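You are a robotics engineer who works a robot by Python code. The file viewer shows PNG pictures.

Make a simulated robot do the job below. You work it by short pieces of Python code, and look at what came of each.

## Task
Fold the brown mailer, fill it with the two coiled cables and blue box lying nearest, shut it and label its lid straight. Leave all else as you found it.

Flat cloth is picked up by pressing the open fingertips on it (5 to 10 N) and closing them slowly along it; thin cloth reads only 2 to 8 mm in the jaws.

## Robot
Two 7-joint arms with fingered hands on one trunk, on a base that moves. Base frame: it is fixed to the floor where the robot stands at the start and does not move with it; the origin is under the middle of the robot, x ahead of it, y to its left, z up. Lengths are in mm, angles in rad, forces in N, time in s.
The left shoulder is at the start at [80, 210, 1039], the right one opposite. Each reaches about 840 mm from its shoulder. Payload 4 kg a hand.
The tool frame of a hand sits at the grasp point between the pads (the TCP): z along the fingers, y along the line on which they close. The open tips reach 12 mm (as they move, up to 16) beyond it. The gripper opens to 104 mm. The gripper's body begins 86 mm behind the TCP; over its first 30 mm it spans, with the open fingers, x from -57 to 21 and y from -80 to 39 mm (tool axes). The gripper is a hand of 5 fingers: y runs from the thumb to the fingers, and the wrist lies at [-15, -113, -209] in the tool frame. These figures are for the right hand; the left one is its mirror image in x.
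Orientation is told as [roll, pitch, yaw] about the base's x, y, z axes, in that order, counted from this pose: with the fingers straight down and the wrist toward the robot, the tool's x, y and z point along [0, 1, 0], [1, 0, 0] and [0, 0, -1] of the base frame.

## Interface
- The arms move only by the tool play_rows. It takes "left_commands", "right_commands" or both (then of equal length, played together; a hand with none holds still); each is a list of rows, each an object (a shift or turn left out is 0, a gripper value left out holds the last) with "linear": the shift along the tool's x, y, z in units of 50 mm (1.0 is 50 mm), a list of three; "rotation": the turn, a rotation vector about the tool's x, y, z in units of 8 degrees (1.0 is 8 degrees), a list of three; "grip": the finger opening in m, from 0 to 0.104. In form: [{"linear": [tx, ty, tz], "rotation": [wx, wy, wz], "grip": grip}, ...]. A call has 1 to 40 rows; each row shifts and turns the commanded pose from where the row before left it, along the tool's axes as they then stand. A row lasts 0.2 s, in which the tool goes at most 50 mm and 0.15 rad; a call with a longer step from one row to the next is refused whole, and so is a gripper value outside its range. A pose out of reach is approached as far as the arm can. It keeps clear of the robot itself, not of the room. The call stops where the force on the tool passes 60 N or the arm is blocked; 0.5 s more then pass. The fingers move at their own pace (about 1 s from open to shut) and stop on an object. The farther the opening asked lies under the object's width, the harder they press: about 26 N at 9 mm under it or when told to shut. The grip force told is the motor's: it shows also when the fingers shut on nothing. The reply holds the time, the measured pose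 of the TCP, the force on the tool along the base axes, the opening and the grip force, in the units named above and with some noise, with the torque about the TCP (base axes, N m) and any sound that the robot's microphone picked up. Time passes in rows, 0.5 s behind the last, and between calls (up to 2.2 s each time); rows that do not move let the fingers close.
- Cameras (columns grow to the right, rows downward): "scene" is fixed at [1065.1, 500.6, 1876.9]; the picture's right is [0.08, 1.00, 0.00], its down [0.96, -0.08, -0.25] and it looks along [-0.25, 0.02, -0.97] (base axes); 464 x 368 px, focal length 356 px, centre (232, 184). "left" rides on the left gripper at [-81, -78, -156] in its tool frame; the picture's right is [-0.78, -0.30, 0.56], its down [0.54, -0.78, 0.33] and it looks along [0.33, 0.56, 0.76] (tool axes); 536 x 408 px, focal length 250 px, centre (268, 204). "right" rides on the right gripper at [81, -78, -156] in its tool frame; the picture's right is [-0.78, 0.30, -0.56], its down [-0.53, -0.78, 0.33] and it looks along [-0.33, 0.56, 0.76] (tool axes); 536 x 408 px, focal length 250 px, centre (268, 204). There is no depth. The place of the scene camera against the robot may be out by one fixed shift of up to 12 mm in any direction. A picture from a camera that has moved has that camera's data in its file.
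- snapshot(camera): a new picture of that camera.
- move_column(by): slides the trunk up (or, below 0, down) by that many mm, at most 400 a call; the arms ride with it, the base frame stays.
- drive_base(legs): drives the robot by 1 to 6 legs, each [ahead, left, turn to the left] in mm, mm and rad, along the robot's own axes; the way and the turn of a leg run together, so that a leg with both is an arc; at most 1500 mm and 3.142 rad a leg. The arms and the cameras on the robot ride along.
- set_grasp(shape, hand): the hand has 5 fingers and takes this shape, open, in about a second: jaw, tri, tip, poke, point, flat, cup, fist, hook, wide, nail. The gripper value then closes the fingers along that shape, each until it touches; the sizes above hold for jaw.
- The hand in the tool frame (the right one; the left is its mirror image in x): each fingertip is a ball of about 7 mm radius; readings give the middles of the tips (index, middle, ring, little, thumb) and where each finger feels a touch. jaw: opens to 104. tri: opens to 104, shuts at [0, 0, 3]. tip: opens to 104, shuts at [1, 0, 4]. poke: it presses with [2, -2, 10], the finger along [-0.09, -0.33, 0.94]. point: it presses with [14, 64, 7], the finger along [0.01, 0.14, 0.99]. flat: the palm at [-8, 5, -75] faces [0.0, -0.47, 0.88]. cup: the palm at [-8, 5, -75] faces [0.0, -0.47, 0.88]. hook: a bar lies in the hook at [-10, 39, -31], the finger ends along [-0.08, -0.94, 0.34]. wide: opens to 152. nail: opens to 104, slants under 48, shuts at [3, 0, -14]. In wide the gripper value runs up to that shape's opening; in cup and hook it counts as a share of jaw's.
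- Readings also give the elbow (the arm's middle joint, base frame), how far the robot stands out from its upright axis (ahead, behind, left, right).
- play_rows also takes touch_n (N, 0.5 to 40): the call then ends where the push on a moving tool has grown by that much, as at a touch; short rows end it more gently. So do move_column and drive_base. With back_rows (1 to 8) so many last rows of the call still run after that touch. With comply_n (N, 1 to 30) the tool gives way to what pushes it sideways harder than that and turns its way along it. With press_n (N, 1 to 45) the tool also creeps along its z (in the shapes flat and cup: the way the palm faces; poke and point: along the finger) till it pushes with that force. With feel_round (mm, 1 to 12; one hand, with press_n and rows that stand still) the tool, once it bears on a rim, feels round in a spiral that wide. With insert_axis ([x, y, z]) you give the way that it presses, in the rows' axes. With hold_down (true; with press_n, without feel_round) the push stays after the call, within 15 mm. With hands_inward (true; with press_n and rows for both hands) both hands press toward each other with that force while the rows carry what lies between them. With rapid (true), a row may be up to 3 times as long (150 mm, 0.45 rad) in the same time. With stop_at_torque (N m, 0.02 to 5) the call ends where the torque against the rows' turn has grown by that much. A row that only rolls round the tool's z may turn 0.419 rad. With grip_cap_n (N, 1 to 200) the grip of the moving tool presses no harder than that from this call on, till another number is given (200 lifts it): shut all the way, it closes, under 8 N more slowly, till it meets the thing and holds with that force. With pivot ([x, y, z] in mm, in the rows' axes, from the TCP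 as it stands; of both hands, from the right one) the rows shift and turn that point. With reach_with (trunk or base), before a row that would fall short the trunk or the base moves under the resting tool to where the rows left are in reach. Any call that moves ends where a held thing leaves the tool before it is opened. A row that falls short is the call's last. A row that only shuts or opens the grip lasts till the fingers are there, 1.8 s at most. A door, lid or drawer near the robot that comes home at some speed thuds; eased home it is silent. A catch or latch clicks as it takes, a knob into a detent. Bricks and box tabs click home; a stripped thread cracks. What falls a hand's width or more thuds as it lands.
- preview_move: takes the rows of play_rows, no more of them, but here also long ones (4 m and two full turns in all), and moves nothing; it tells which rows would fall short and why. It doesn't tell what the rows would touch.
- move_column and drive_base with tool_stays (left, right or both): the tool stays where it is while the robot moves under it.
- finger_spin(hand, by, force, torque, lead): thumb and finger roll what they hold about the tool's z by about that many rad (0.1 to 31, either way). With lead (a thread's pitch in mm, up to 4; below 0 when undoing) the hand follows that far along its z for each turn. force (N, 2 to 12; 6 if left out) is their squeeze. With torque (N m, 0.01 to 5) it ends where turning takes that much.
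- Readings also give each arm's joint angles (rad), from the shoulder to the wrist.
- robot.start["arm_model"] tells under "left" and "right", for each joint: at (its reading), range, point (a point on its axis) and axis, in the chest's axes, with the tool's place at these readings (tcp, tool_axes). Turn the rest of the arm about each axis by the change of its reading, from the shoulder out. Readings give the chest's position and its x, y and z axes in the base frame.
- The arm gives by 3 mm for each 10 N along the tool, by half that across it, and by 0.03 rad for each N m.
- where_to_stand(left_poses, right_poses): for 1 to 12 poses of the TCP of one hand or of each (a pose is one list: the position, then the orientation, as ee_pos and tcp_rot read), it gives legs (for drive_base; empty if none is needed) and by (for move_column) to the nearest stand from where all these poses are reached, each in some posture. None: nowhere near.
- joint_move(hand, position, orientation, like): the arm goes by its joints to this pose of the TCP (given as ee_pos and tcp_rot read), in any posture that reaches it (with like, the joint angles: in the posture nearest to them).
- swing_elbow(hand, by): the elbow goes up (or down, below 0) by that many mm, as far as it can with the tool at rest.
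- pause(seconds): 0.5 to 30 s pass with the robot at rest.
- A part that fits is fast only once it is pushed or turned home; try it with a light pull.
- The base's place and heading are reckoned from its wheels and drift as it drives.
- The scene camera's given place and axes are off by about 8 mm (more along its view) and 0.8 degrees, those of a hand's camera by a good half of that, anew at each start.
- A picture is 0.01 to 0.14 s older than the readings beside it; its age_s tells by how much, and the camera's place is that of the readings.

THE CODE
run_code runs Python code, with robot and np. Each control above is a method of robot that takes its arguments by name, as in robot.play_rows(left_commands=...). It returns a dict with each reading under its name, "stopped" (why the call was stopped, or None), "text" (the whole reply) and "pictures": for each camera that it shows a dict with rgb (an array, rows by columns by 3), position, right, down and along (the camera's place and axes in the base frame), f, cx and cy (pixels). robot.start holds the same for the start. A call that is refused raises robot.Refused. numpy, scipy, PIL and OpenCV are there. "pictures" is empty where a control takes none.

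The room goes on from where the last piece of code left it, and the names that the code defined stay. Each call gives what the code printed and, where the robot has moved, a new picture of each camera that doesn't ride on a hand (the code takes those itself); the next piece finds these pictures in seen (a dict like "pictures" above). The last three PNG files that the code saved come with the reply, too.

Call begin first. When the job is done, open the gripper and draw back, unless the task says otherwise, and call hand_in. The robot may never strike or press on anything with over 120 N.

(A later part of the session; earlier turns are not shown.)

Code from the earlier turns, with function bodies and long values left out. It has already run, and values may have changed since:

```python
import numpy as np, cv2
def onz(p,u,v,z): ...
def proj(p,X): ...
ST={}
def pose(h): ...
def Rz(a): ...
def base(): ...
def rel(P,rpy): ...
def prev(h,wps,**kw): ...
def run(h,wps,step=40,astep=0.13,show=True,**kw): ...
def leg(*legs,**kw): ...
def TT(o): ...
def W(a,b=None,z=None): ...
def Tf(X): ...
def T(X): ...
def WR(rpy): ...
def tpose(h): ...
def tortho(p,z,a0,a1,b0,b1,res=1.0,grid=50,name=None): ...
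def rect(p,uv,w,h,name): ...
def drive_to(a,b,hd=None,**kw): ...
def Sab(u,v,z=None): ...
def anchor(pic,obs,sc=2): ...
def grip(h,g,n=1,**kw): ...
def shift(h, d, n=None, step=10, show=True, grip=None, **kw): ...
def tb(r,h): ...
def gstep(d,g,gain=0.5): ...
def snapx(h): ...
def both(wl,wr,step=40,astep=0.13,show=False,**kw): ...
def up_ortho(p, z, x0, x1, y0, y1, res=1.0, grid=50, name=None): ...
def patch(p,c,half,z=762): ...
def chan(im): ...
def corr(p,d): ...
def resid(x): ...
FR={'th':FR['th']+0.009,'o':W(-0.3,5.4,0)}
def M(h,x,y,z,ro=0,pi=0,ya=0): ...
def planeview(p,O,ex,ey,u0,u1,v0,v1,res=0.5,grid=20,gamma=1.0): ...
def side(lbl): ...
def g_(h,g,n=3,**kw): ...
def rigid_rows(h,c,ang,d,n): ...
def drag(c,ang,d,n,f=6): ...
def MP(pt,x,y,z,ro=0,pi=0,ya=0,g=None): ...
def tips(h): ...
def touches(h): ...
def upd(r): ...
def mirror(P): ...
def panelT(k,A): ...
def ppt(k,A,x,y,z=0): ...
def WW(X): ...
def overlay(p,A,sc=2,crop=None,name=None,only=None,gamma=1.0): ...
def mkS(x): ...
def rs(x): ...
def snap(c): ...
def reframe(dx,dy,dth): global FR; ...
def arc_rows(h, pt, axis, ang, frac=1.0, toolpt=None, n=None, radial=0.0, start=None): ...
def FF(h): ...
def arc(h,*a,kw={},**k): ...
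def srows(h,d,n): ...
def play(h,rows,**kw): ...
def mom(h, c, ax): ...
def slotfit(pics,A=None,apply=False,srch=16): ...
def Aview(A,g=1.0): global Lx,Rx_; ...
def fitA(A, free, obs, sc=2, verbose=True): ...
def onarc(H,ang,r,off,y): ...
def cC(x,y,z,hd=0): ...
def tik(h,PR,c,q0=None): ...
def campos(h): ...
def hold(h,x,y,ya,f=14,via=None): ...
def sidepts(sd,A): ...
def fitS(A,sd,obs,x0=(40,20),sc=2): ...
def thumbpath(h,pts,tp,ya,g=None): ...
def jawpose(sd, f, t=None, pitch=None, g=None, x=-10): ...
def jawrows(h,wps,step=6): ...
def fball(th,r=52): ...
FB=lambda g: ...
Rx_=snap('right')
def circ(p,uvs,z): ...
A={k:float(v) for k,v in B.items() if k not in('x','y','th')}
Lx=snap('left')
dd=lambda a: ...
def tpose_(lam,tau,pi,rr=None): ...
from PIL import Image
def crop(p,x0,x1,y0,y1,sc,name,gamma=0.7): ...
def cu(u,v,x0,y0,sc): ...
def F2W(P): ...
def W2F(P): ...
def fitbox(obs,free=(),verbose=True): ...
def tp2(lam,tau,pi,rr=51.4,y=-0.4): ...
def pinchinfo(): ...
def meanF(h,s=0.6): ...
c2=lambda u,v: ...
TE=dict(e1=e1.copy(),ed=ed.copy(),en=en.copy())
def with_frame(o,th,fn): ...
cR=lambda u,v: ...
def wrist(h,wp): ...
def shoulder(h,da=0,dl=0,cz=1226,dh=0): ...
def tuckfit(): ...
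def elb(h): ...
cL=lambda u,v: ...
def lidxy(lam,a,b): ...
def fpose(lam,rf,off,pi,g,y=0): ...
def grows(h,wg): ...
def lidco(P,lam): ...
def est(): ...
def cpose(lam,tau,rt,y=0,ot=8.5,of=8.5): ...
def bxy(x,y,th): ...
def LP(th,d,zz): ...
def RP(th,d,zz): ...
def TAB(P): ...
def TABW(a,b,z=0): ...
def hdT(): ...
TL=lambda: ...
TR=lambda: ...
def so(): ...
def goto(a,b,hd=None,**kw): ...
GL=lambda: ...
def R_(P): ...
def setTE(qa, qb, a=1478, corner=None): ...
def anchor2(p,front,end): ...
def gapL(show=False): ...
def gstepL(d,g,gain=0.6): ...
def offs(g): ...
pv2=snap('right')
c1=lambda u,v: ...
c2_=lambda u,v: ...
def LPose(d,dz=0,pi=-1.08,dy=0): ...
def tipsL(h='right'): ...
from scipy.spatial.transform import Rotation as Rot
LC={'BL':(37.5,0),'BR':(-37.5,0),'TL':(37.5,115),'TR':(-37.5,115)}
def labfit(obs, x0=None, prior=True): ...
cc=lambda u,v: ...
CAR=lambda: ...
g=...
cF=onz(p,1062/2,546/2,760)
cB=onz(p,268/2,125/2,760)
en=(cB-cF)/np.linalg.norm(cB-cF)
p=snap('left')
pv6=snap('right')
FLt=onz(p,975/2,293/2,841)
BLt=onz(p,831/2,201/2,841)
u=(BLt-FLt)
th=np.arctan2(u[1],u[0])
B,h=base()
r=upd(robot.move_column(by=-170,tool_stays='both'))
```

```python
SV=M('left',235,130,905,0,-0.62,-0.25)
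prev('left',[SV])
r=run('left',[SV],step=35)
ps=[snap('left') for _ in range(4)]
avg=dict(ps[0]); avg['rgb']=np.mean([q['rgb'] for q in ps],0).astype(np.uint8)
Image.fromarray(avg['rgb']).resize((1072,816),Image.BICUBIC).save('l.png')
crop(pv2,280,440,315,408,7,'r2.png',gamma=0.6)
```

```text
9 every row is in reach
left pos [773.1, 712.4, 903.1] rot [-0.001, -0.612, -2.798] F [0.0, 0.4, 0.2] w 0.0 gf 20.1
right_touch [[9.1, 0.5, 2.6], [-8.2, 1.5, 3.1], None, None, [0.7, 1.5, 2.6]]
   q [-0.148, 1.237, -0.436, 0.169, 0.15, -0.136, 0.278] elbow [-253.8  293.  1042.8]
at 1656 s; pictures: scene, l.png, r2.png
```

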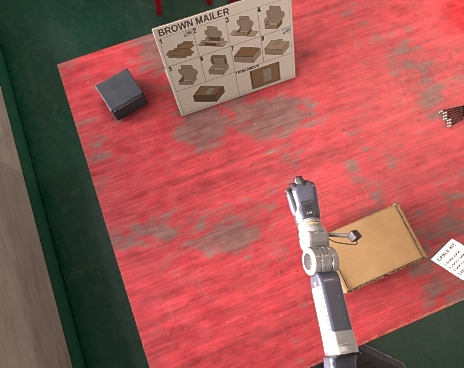

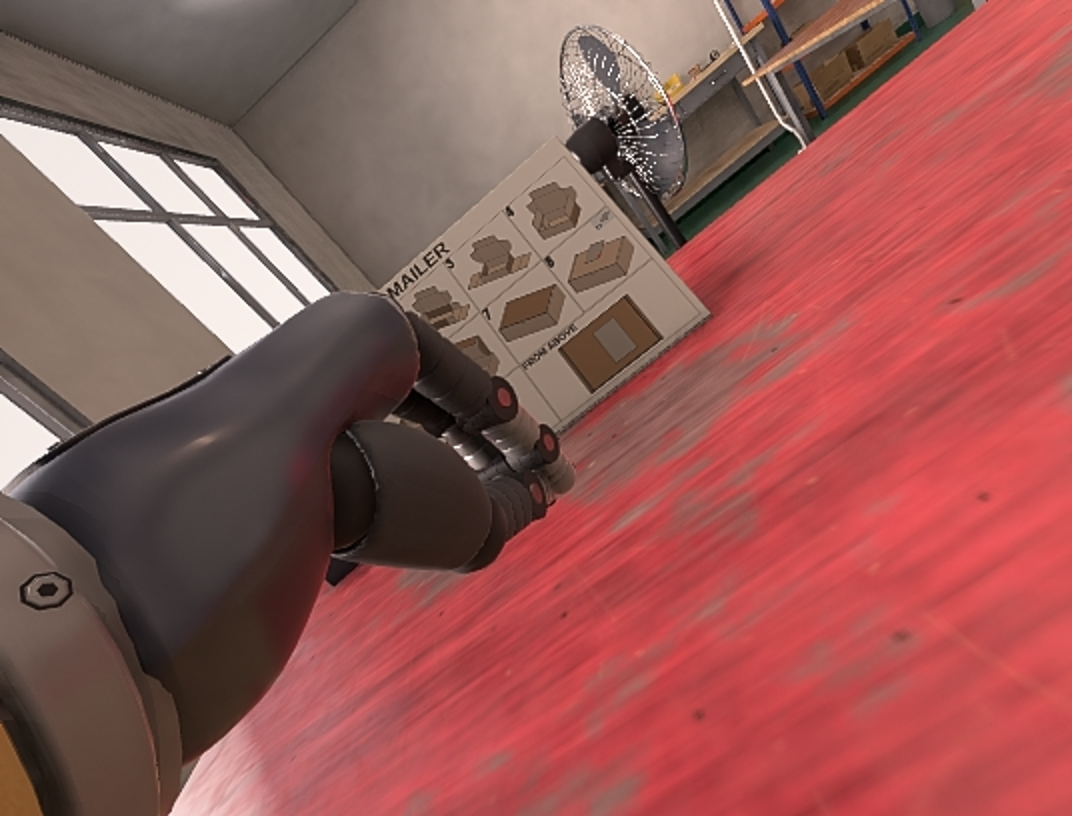

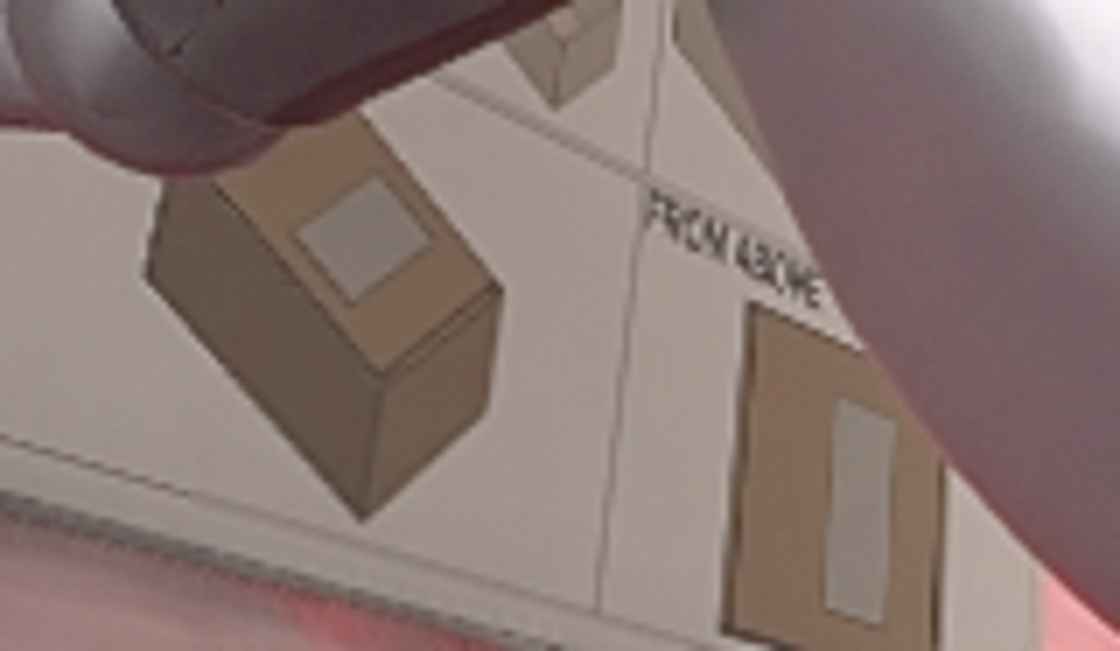

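```python
src=np.float32([(557,349),(627,294),(664,338),(592,394)])/2-0.5; dst=np.float32([(100,100),(100+780,100),(880,100+516),(100,616)])
Hm=cv2.getPerspectiveTransform(src,dst); im=cv2.warpPerspective(avg['rgb'],Hm,(980,716),flags=cv2.INTER_CUBIC)
Image.fromarray(np.clip(im*1.5,0,255).astype(np.uint8)).save('m1.png')
bl=im[...,2].astype(float)-0.5*im[...,0]
row=bl[300:420].mean(0); col=bl[:,500:600].mean(1)
def edges(v):
    lo,hi=np.percentile(v,20),np.percentile(v,90); s=v>(lo+hi)/2; return np.where(np.diff(s.astype(int))!=0)[0]
print(edges(row),edges(col))
r=run('left',[M('left',60,130,980,0,-0.3,-0.4),M('left',-10,110,985,0,0.0,-0.45)],step=35)
Aview(A)
```

```text
[ 97 442 648 878] [100 204 517 616 696]
left pos [967.4, 865.1, 982.3] rot [0.001, -0.008, -2.996] F [0.0, 0.8, -1.0] w 0.0 gf 19.8
right_touch [[9.1, 2.1, 3.9], [-7.5, 1.3, 3.2], None, None, [-0.2, 0.9, 2.5]]
   q [0.01, 1.059, -0.538, 1.321, 0.422, -1.585, 0.223] elbow [-274.3  336.9  997. ]
at 1659 s; pictures: scene, m1.png, l.png, r.png
```

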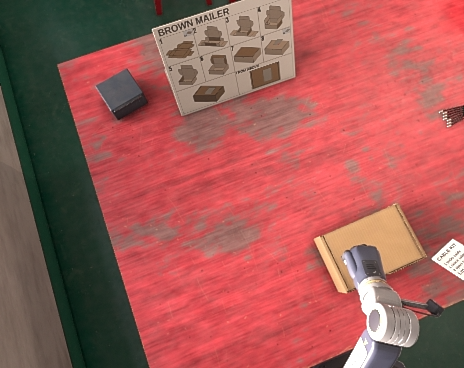

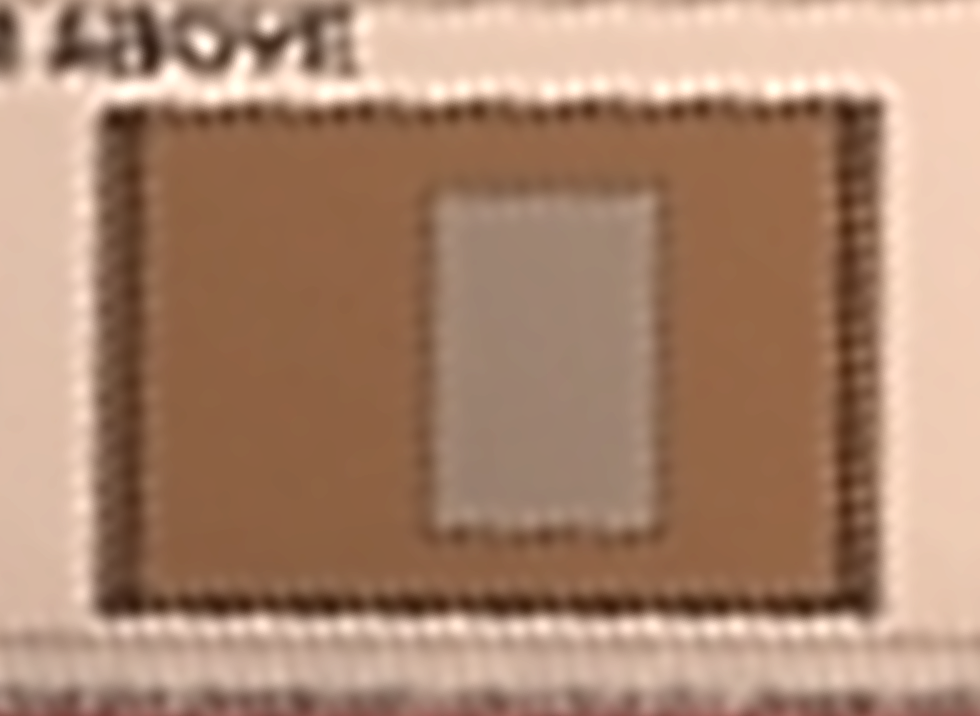

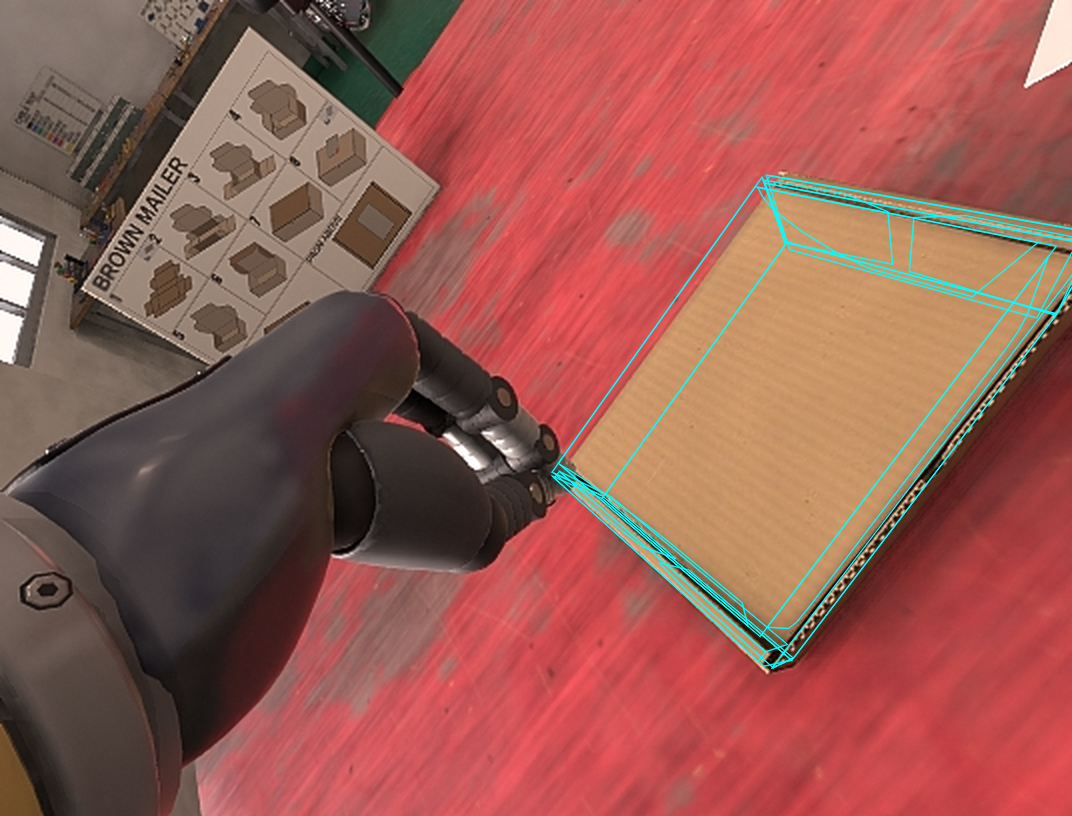

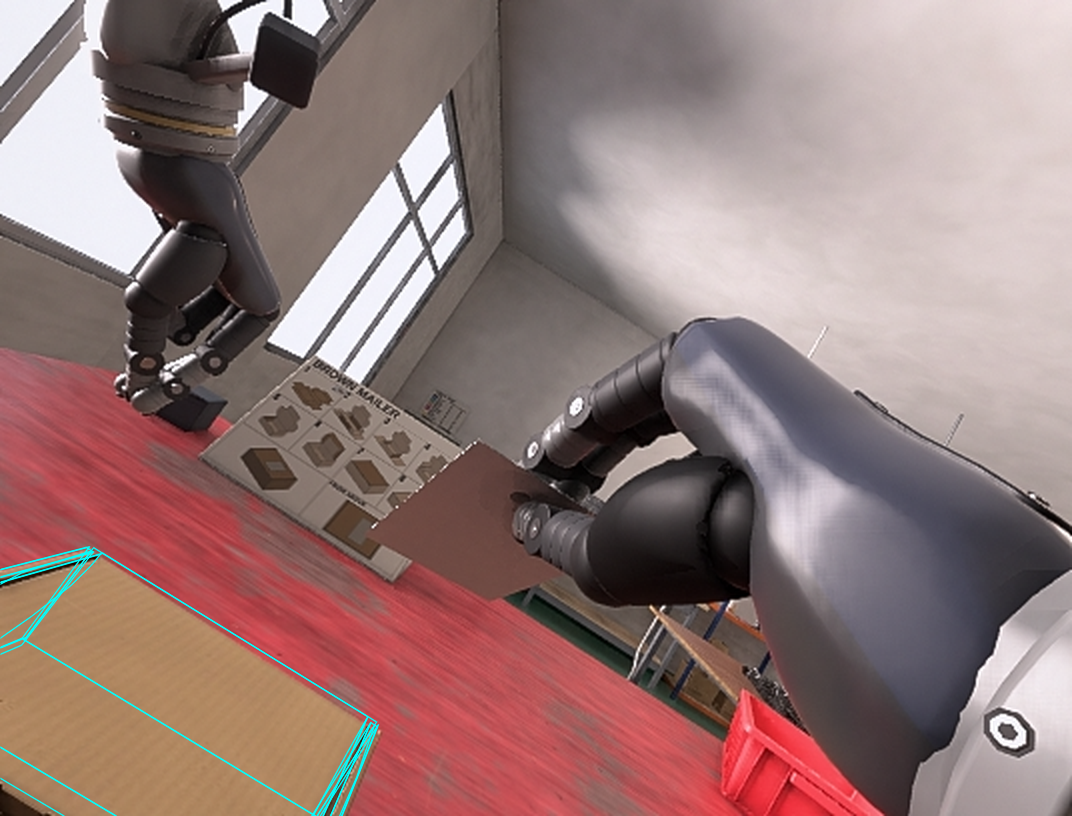

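```python
r=run('left',[M('left',-10,90,1000,0,0.1,-0.75)],step=30)
pb=snap('left'); up_ortho(pb,840,-120,120,-160,160,res=0.3,grid=0,name='m1.png')
Image.fromarray(pb['rgb']).resize((1072,816),Image.BICUBIC).save('l.png')
```

```text
left pos [953.7, 879.8, 1003.6] rot [-0.003, 0.103, 2.985] F [-0.6, -0.6, -0.1] w 0.0 gf 19.3
right_touch [[9.1, 2.7, 4.7], [-8.5, 0.0, 3.1], None, None, [0.2, 1.3, 2.5]]
   q [-0.047, 1.22, -0.503, 1.077, 0.63, -1.625, -0.079] elbow [-253.2  317.8 1039.6]
at 1661 s; pictures: scene, m1.png, l.png
```

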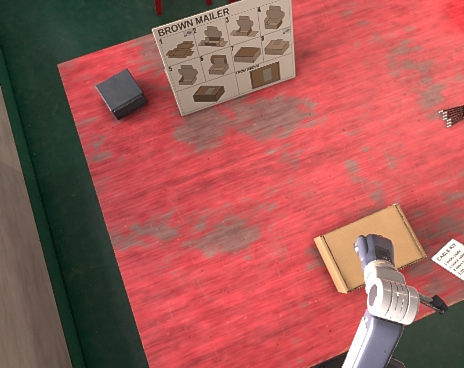

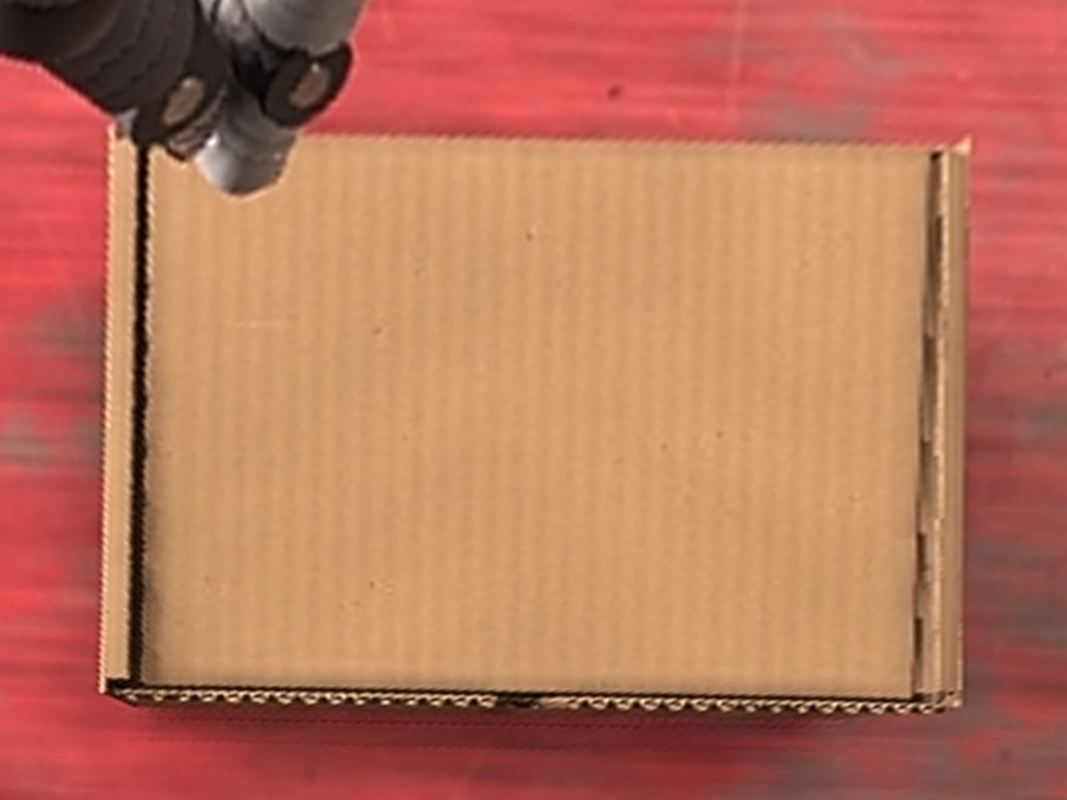

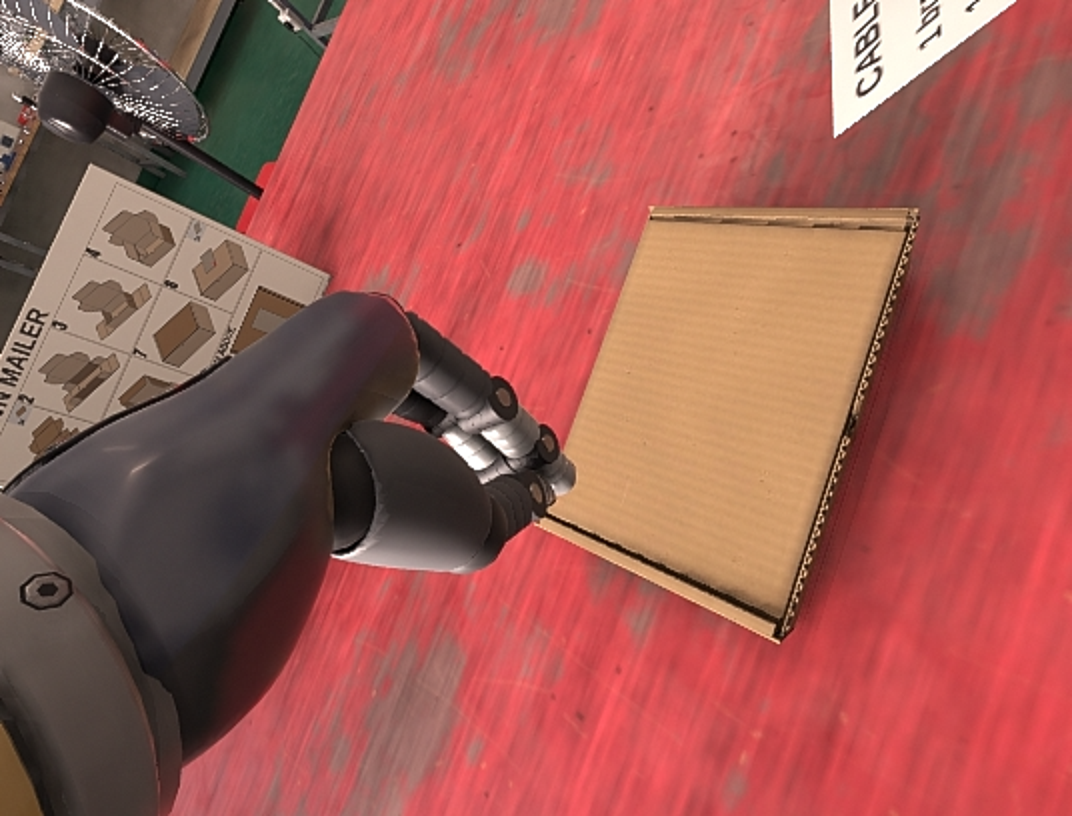

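```python
reframe(-5.0,-0.6,-0.018)
r=upd(robot.drive_base(legs=[[65,-50,0]],tool_stays='both')); print(r['stopped'],ST['right_touch'])
r=upd(robot.set_grasp(shape='poke',hand='left')); print(ST['left_fingertips'])
B,h=base(); print(W2F(B),(h-FR['th']+np.pi)%(2*np.pi)-np.pi, TAB(B))
pb=snap('left'); up_ortho(pb,840,-120,120,-160,160,res=0.3,grid=0,name='m1.png')
pv6=snap('right'); crop(pv6,170,300,205,315,8,'r.png',gamma=0.7)
```

```text
None [[8.9, 2.4, 4.6], [-8.1, 1.2, 2.8], None, None, [0.1, 0.1, 3.0]]
[[-2.4, 4.2, 3.7], [8.7, -2.7, -46.4], [25.1, -6.6, -50.5], [37.2, -8.7, -56.3], [-11.1, 1.3, -37.7]]
[-557.87907768   71.24697045    0.        ] -0.04064562423957607 [1792.0796399   541.53958494    0.        ]
at 1665 s; pictures: scene, m1.png, r.png
```

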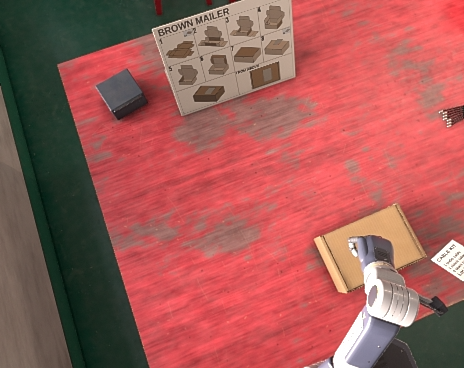

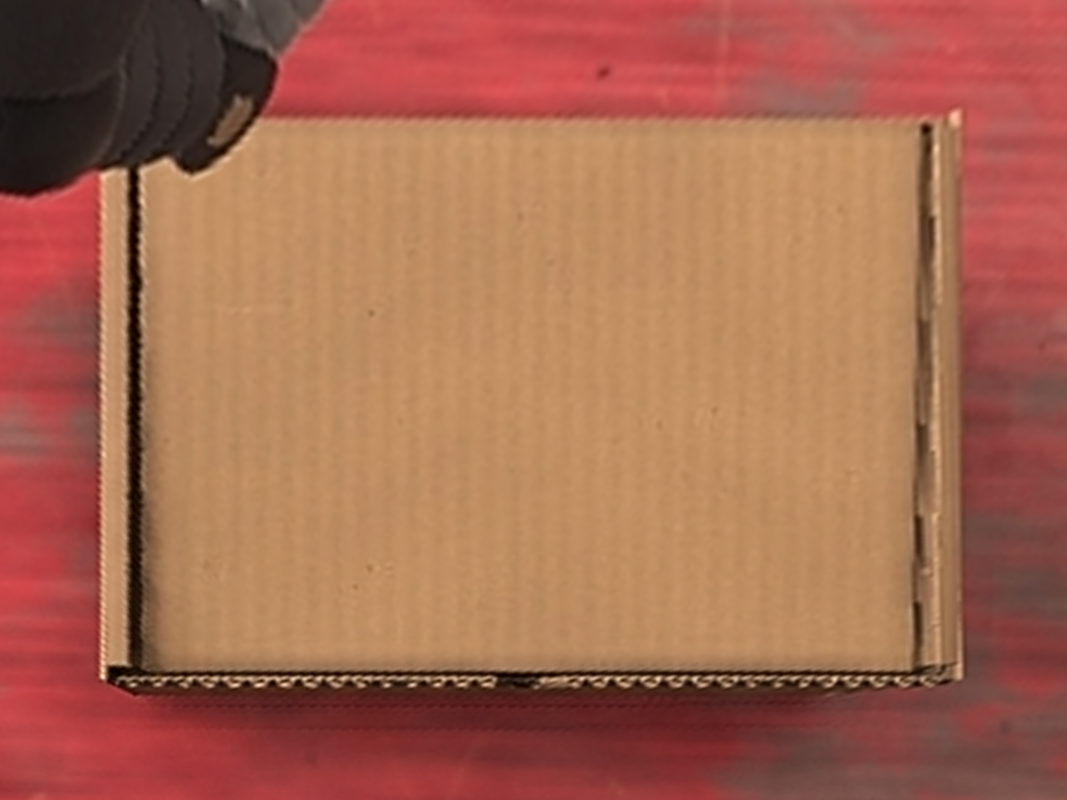

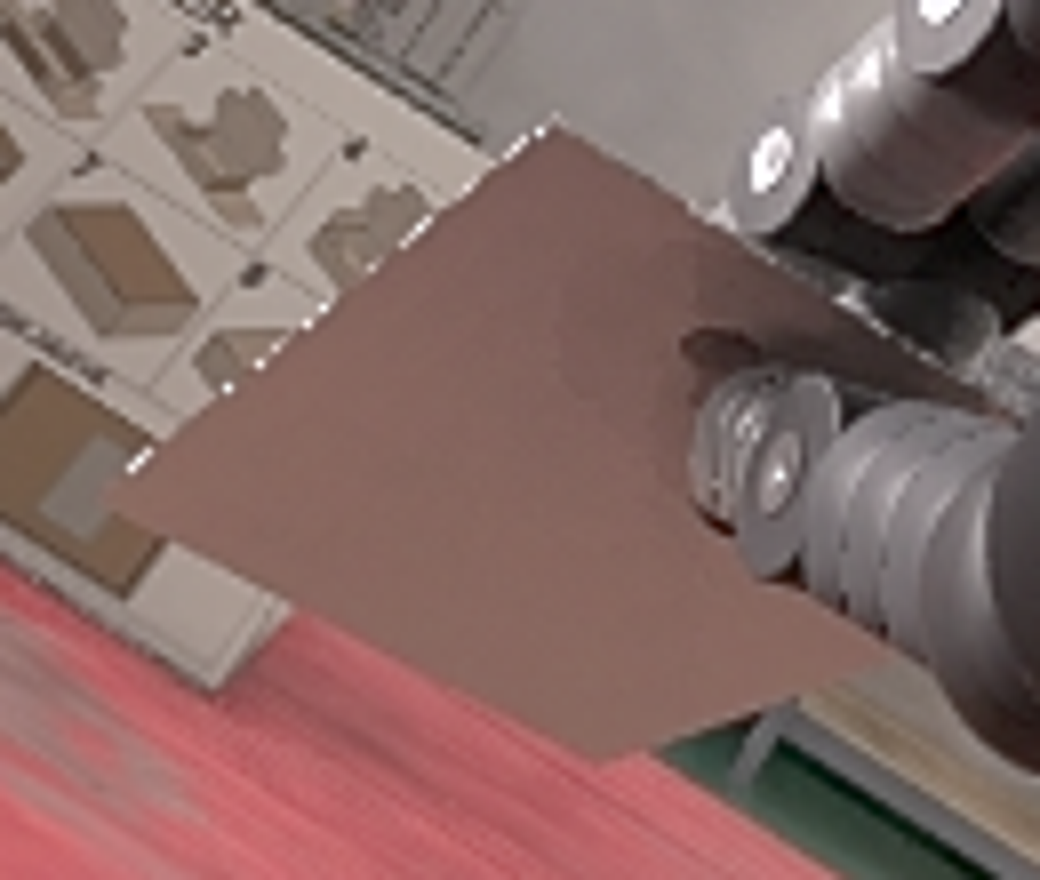

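```python
reframe(0.8,0.5,0.005)
c8=lambda u,v:cu(u,v,170,205,8)
zl=labfit([(pv6,'BL',c8(558,116)),(pv6,'TL',c8(100,500)),(pv6,'TR',c8(598,766))])
def labpose(h,theta=27,x=57.5,y=-19,yaw=0,z0=840.3):
    t=np.radians(theta); zl_=np.array([np.cos(t),0,-np.sin(t)]); xl=np.array([0,1.,0]); yl=np.cross(zl_,xl)
    Rl=Rz(FR['th']+yaw)@np.stack([xl,yl,zl_],1); O=F2W([x,y,z0+h])-Rl[:,2]*115
    R=Rl@Rot.from_rotvec(zl[3:]).as_matrix().T
    return (O-R@zl[:3],R)
def labcorners():
    p,R=pose('right'); Rl=Rot.from_rotvec(zl[3:]).as_matrix()
    return {k:W2F(p+R@(zl[:3]+Rl@np.array([v[0],0,v[1]]))).round(1) for k,v in LC.items()}
def poke(x,y,zz,ya=-1.2,pi=-0.33):
    p,R=M('left',x,y,zz,0,pi,ya); return (p-R@np.array([-2.4,4.2,3.7]),R)   # ball centre at (x,y,z)
w=labpose(0); print(W2F(w[0]).round(1),W2F(wrist('right',w)).round(1))
prev('left',[poke(40,110,930),poke(50,-19,880),poke(50,-19,850)]); prev('right',[labpose(90),labpose(25),labpose(0)])
r=run('left',[poke(30,100,930)],step=25)
r=run('right',[labpose(100),labpose(25)],step=10,astep=0.05)
print(labcorners(),elb('right'))
Aview(A)
```

```text
[ -1.5   2.9 -11.8] [ 7.6 -2.1  1.4] [ 0.  -0.   0.1  0.  -0.1 -0.   0. ]
[-34.9 -17.1 885.9] [-268.7  -42.8  848.9]
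10 every row is in reach
8 every row is in reach
left pos [931.2, 849.6, 933.0] rot [0.001, -0.326, 2.523] F [-0.5, 0.1, -0.5] w 0.0 gf 0.1
right_touch [[9.2, 2.5, 4.3], [-7.3, 1.0, 3.1], None, None, [0.0, 0.7, 3.7]]
   q [0.253, 0.799, -0.365, 1.316, 1.068, -1.44, -0.846] elbow [-272.2  327.6  940.1]
right pos [918.7, 987.9, 912.0] rot [-0.01, -1.232, -2.505] F [0.6, 0.0, 0.0] w 0.2 gf 5.6
right_touch [[9.3, 2.0, 3.1], [-9.1, 0.8, 2.4], None, None, [0.2, 0.7, 2.9]]
   q [0.269, -0.185, -0.607, 1.681, 0.468, 0.421, -0.609] elbow [-558.9 -125.6  869.8]
{'BL': array([-45.5,  17.1, 918.8]), 'BR': array([-45.3, -57.9, 918.4]), 'TL': array([ 56.9,  17.7, 866.6]), 'TR': array([ 57.1, -57.3, 866.2])} (-300, 870)
at 1672 s; pictures: scene, l.png, r.png
```

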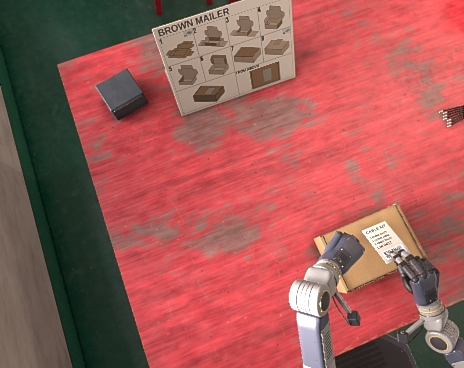

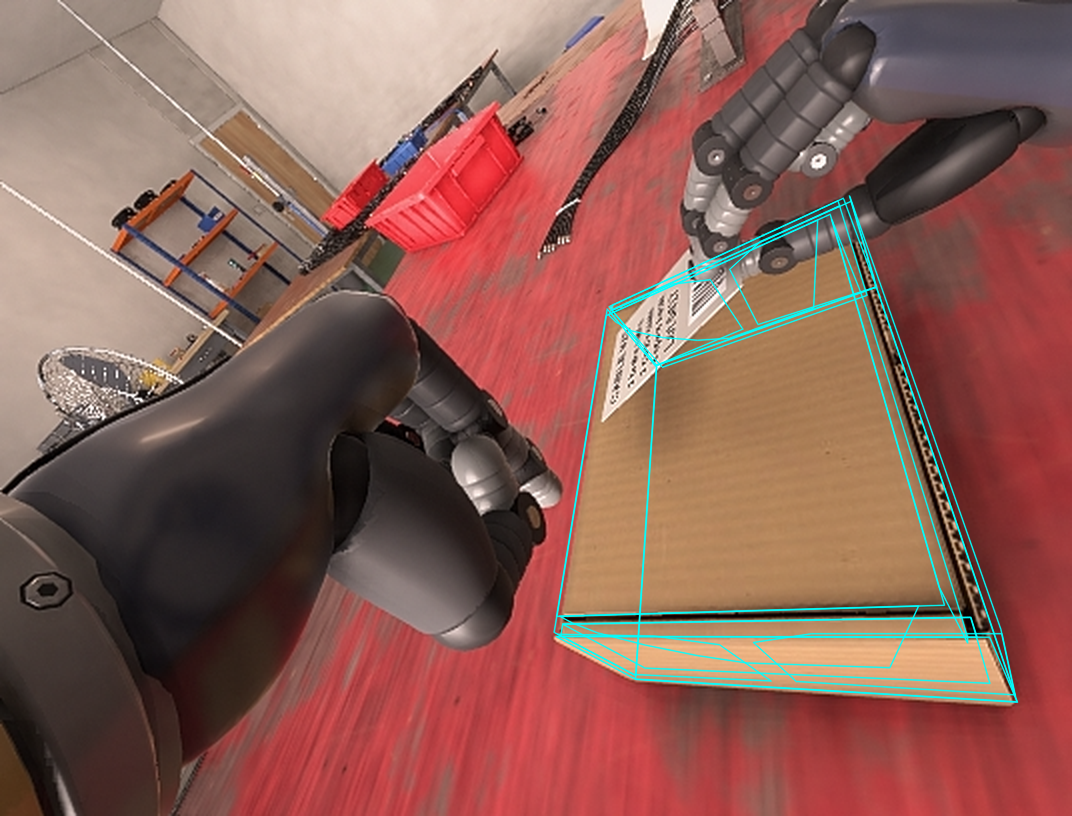

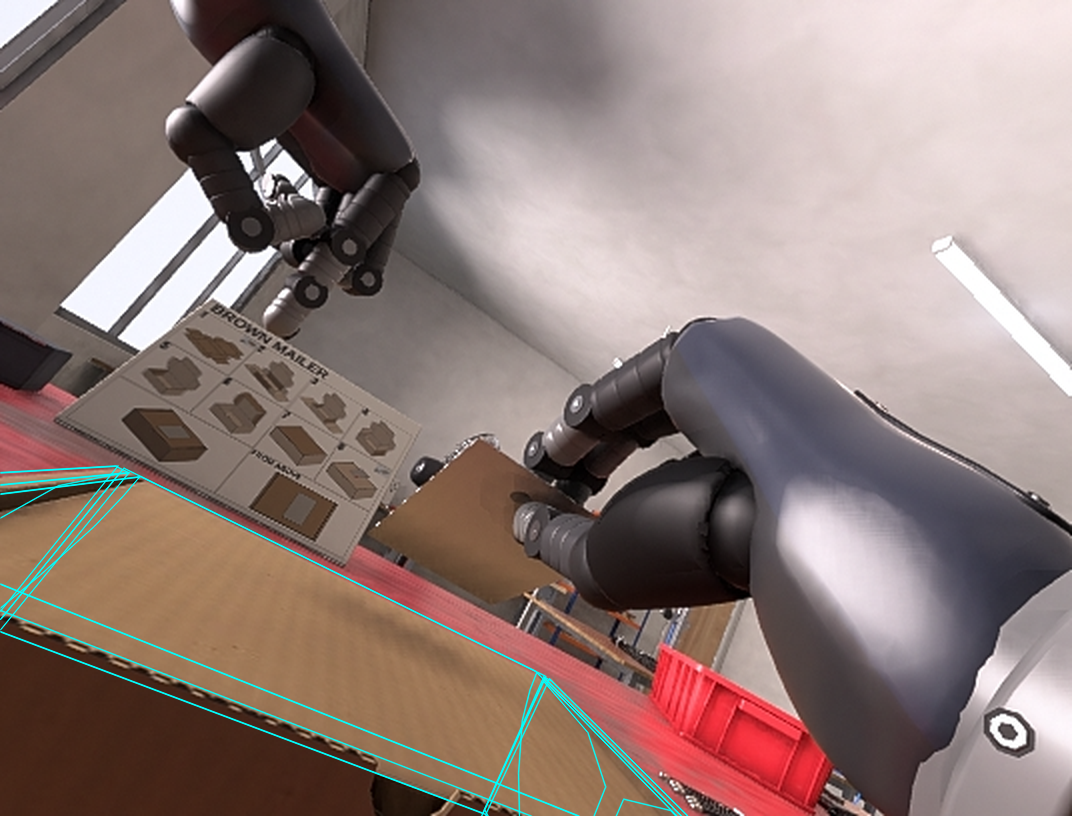

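```python
def labview(p,x0,x1,y0,y1,sc,name,gamma=0.8):
    im=Image.fromarray((255*(p['rgb']/255.)**gamma).astype(np.uint8)).crop((x0,y0,x1,y1)).resize(((x1-x0)*sc,(y1-y0)*sc),Image.BICUBIC)
    im=np.ascontiguousarray(np.array(im))
    for k,P in labcorners().items():
        uv=(np.array(proj(p,F2W(P)))-[x0,y0])*sc; cv2.circle(im,tuple(int(v) for v in uv),5,(0,255,255),1); cv2.putText(im,k,(int(uv[0])+7,int(uv[1])),0,0.5,(0,255,255),1)
    Image.fromarray(im).save(name)
labview(Lx,280,400,105,225,8,'l.png',1.0); labview(Rx_,170,300,205,315,8,'r.png',0.7)
```

```text
at 1672 s; pictures: l.png, r.png
```

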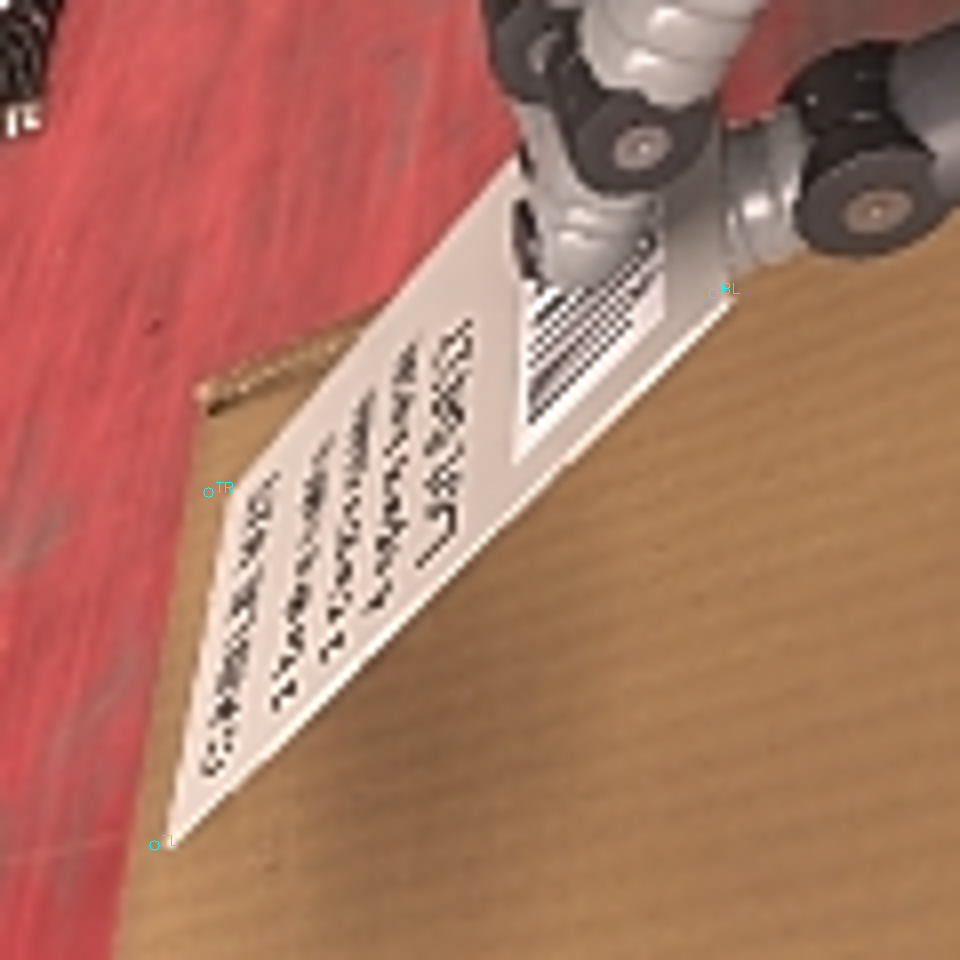

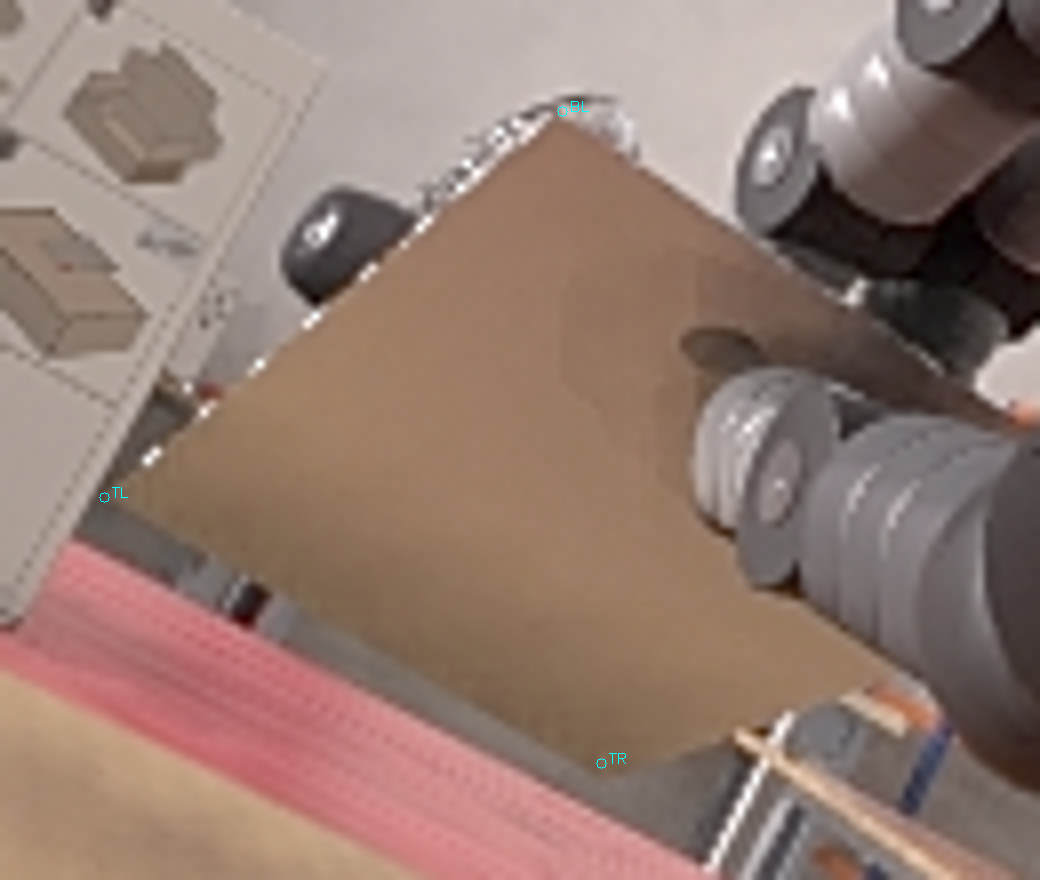

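```python
cl=lambda u,v:cu(u,v,280,105,8)
zl=labfit([(Rx_,'BL',c8(561,112)),(Rx_,'TL',c8(108,500)),(Rx_,'TR',c8(615,783)),(Lx,'TL',cl(168,850)),(Lx,'TR',cl(226,500)),(Lx,'BL',cl(733,303))],x0=zl,prior=False)
print(labcorners())
r=run('right',[labpose(4,x=56.5)],step=4,astep=0.03,show=False)
r=run('left',[poke(55,20,915),poke(60,-15,900)],step=15,show=False)
print(labcorners())
Aview(A)
labview(Lx,240,440,130,330,5,'l2.png',1.0); labview(Rx_,170,300,205,315,8,'r2.png',0.7)
overlay(Lx,A,name='l.png')
```

```text
[ -0.6   0.9 -13.4] [ 7.5 -2.8  2.7] [-0.6  0.2 -0.3  0.5 -1.4 -0.2 -0.4 -0.9  0.2 -1.1 -0.1 -0.8]
{'BL': array([-47. ,  17.9, 918.1]), 'BR': array([-48.2, -57.1, 916.6]), 'TL': array([ 55.5,  17.3, 866.1]), 'TR': array([ 54.3, -57.7, 864.6])}
{'BL': array([-46.5,  18.9, 896.9]), 'BR': array([-46.6, -56.1, 896.9]), 'TL': array([ 55.9,  18.8, 844.5]), 'TR': array([ 55.8, -56.2, 844.5])}
at 1676 s; pictures: scene, l2.png, r2.png, l.png
```

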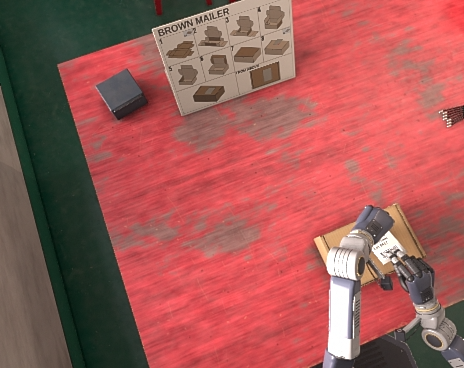

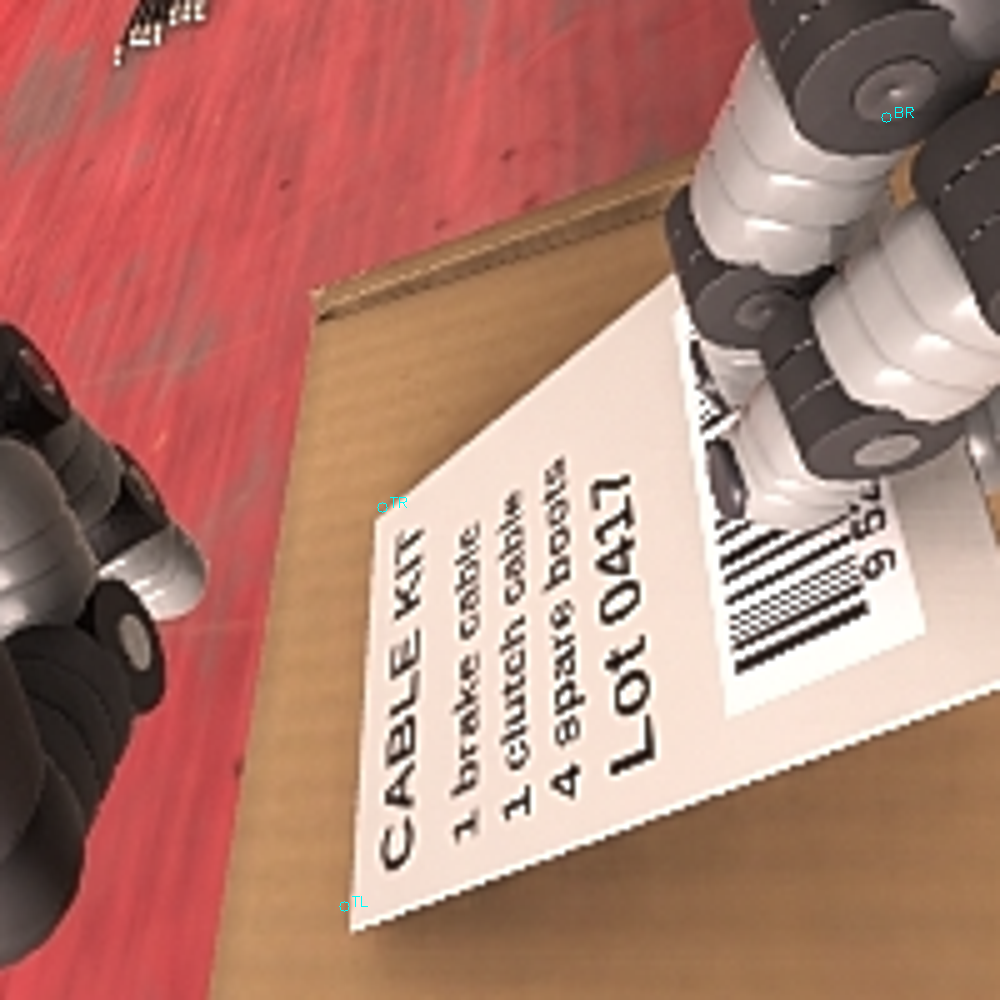

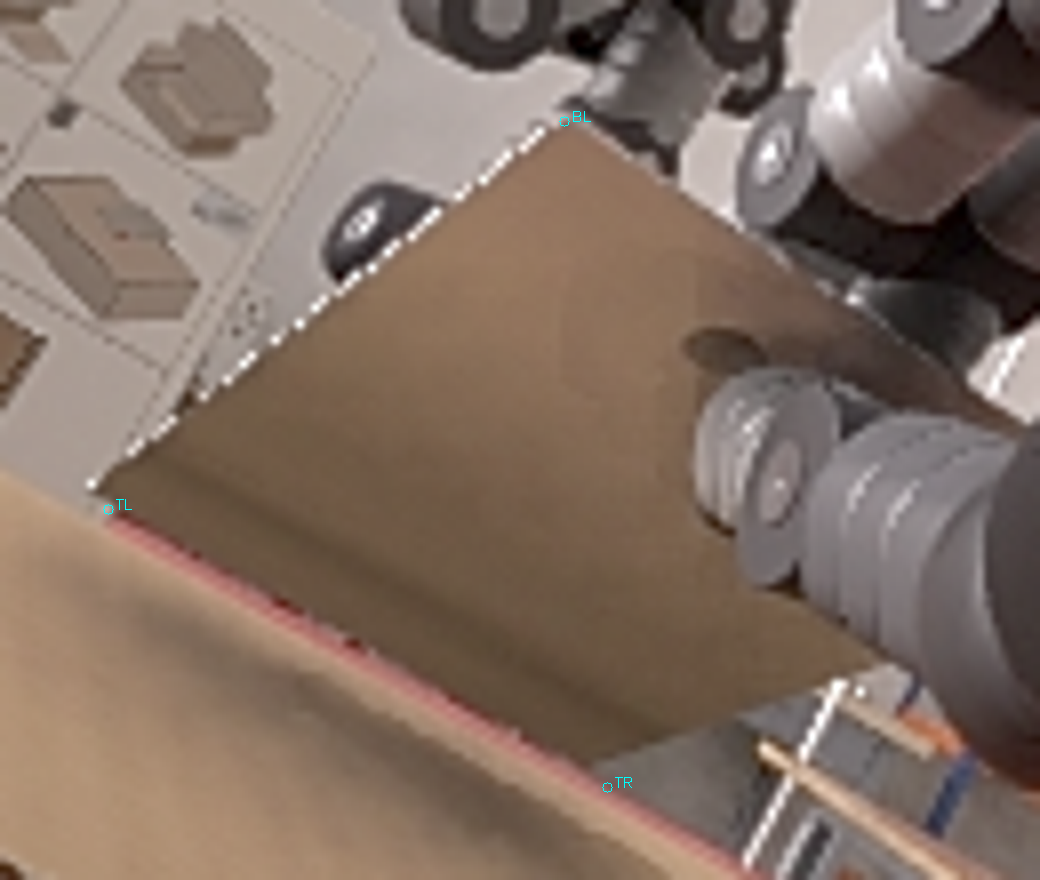

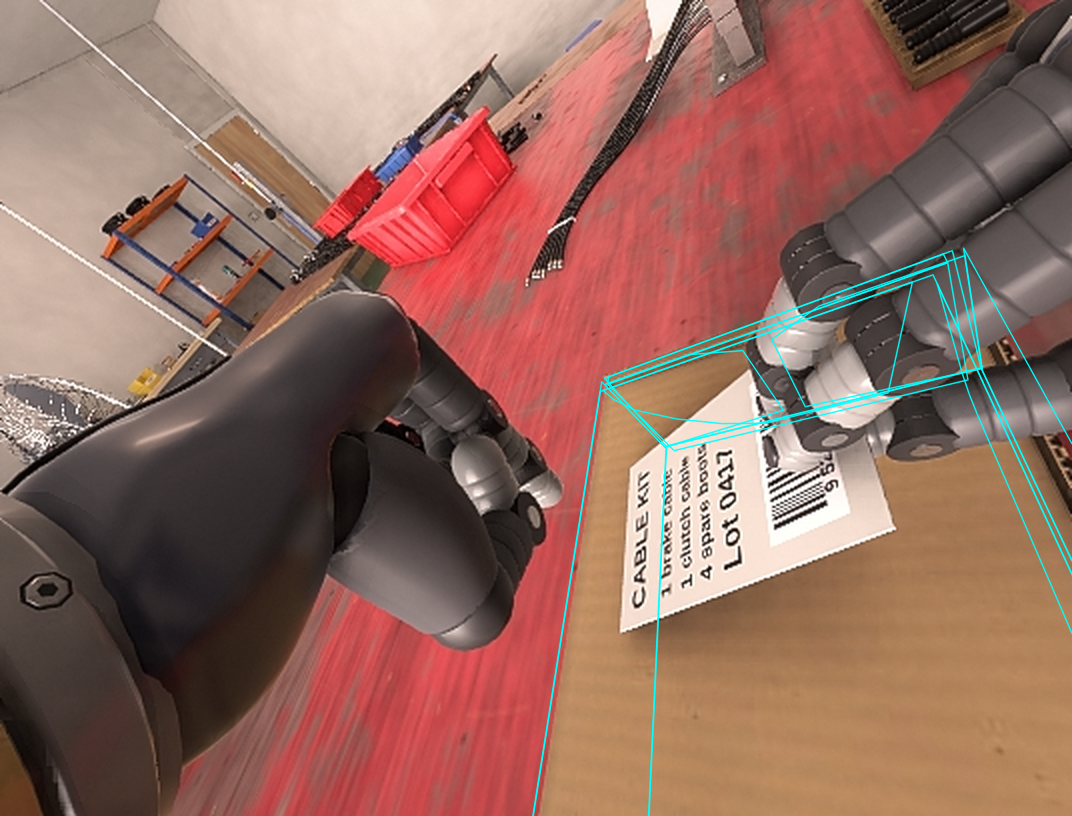

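```python
cl5=lambda u,v:cu(u,v,240,130,5)
zl=labfit([(Rx_,'BL',c8(568,112)),(Rx_,'TL',c8(88,490)),(Rx_,'TR',c8(590,769)),(Lx,'TL',cl5(351,931)),(Lx,'TR',cl5(376,520)),(Lx,'BL',c2(894,529))],x0=zl,prior=False)
print(labcorners())
r=run('right',[labpose(3,x=56.5)],step=2,astep=0.015,show=False)
r=run('right',[labpose(-0.8,x=56.5)],step=1.2,astep=0.015,touch_n=3)
print(labcorners(),meanF('right'))
Aview(A)
up_ortho(Lx,840.3,-20,110,-100,80,res=0.2,grid=20,name='m1.png')
labview(Lx,240,470,130,340,4,'l2.png',1.0); labview(Rx_,170,300,205,315,8,'r2.png',0.7)
```

```text
[ -0.4   2.2 -13.5] [ 7.8 -1.1  1.6] [ 0.5 -0.4 -0.2  0.7 -0.4  0.  -0.4 -0.7 -0.3  0.4  0.3  0.2]
{'BL': array([-47.4,  19.1, 897.9]), 'BR': array([-45. , -55.8, 898.3]), 'TL': array([ 54.6,  22.2, 844.8]), 'TR': array([ 57. , -52.8, 845.1])}
right pos [918.2, 990.3, 884.8] rot [-0.056, -1.232, -2.486] F [0.2, 0.1, -0.3] w 0.0 gf 5.8
right_touch [[7.7, 2.9, 3.1], [-9.4, 1.1, 3.7], None, None, [0.6, 1.3, 2.5]]
   q [0.251, -0.18, -0.595, 1.588, 0.438, 0.515, -0.585] elbow [-559.4 -125.7  868. ]
{'BL': array([-48. ,  16.2, 891.3]), 'BR': array([-48.5, -58.8, 891.3]), 'TL': array([ 54.3,  15.5, 838.7]), 'TR': array([ 53.8, -59.5, 838.8])} [ 0.11 -0.06 -0.01]
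at 1679 s; pictures: scene, m1.png, l2.png, r2.png
```

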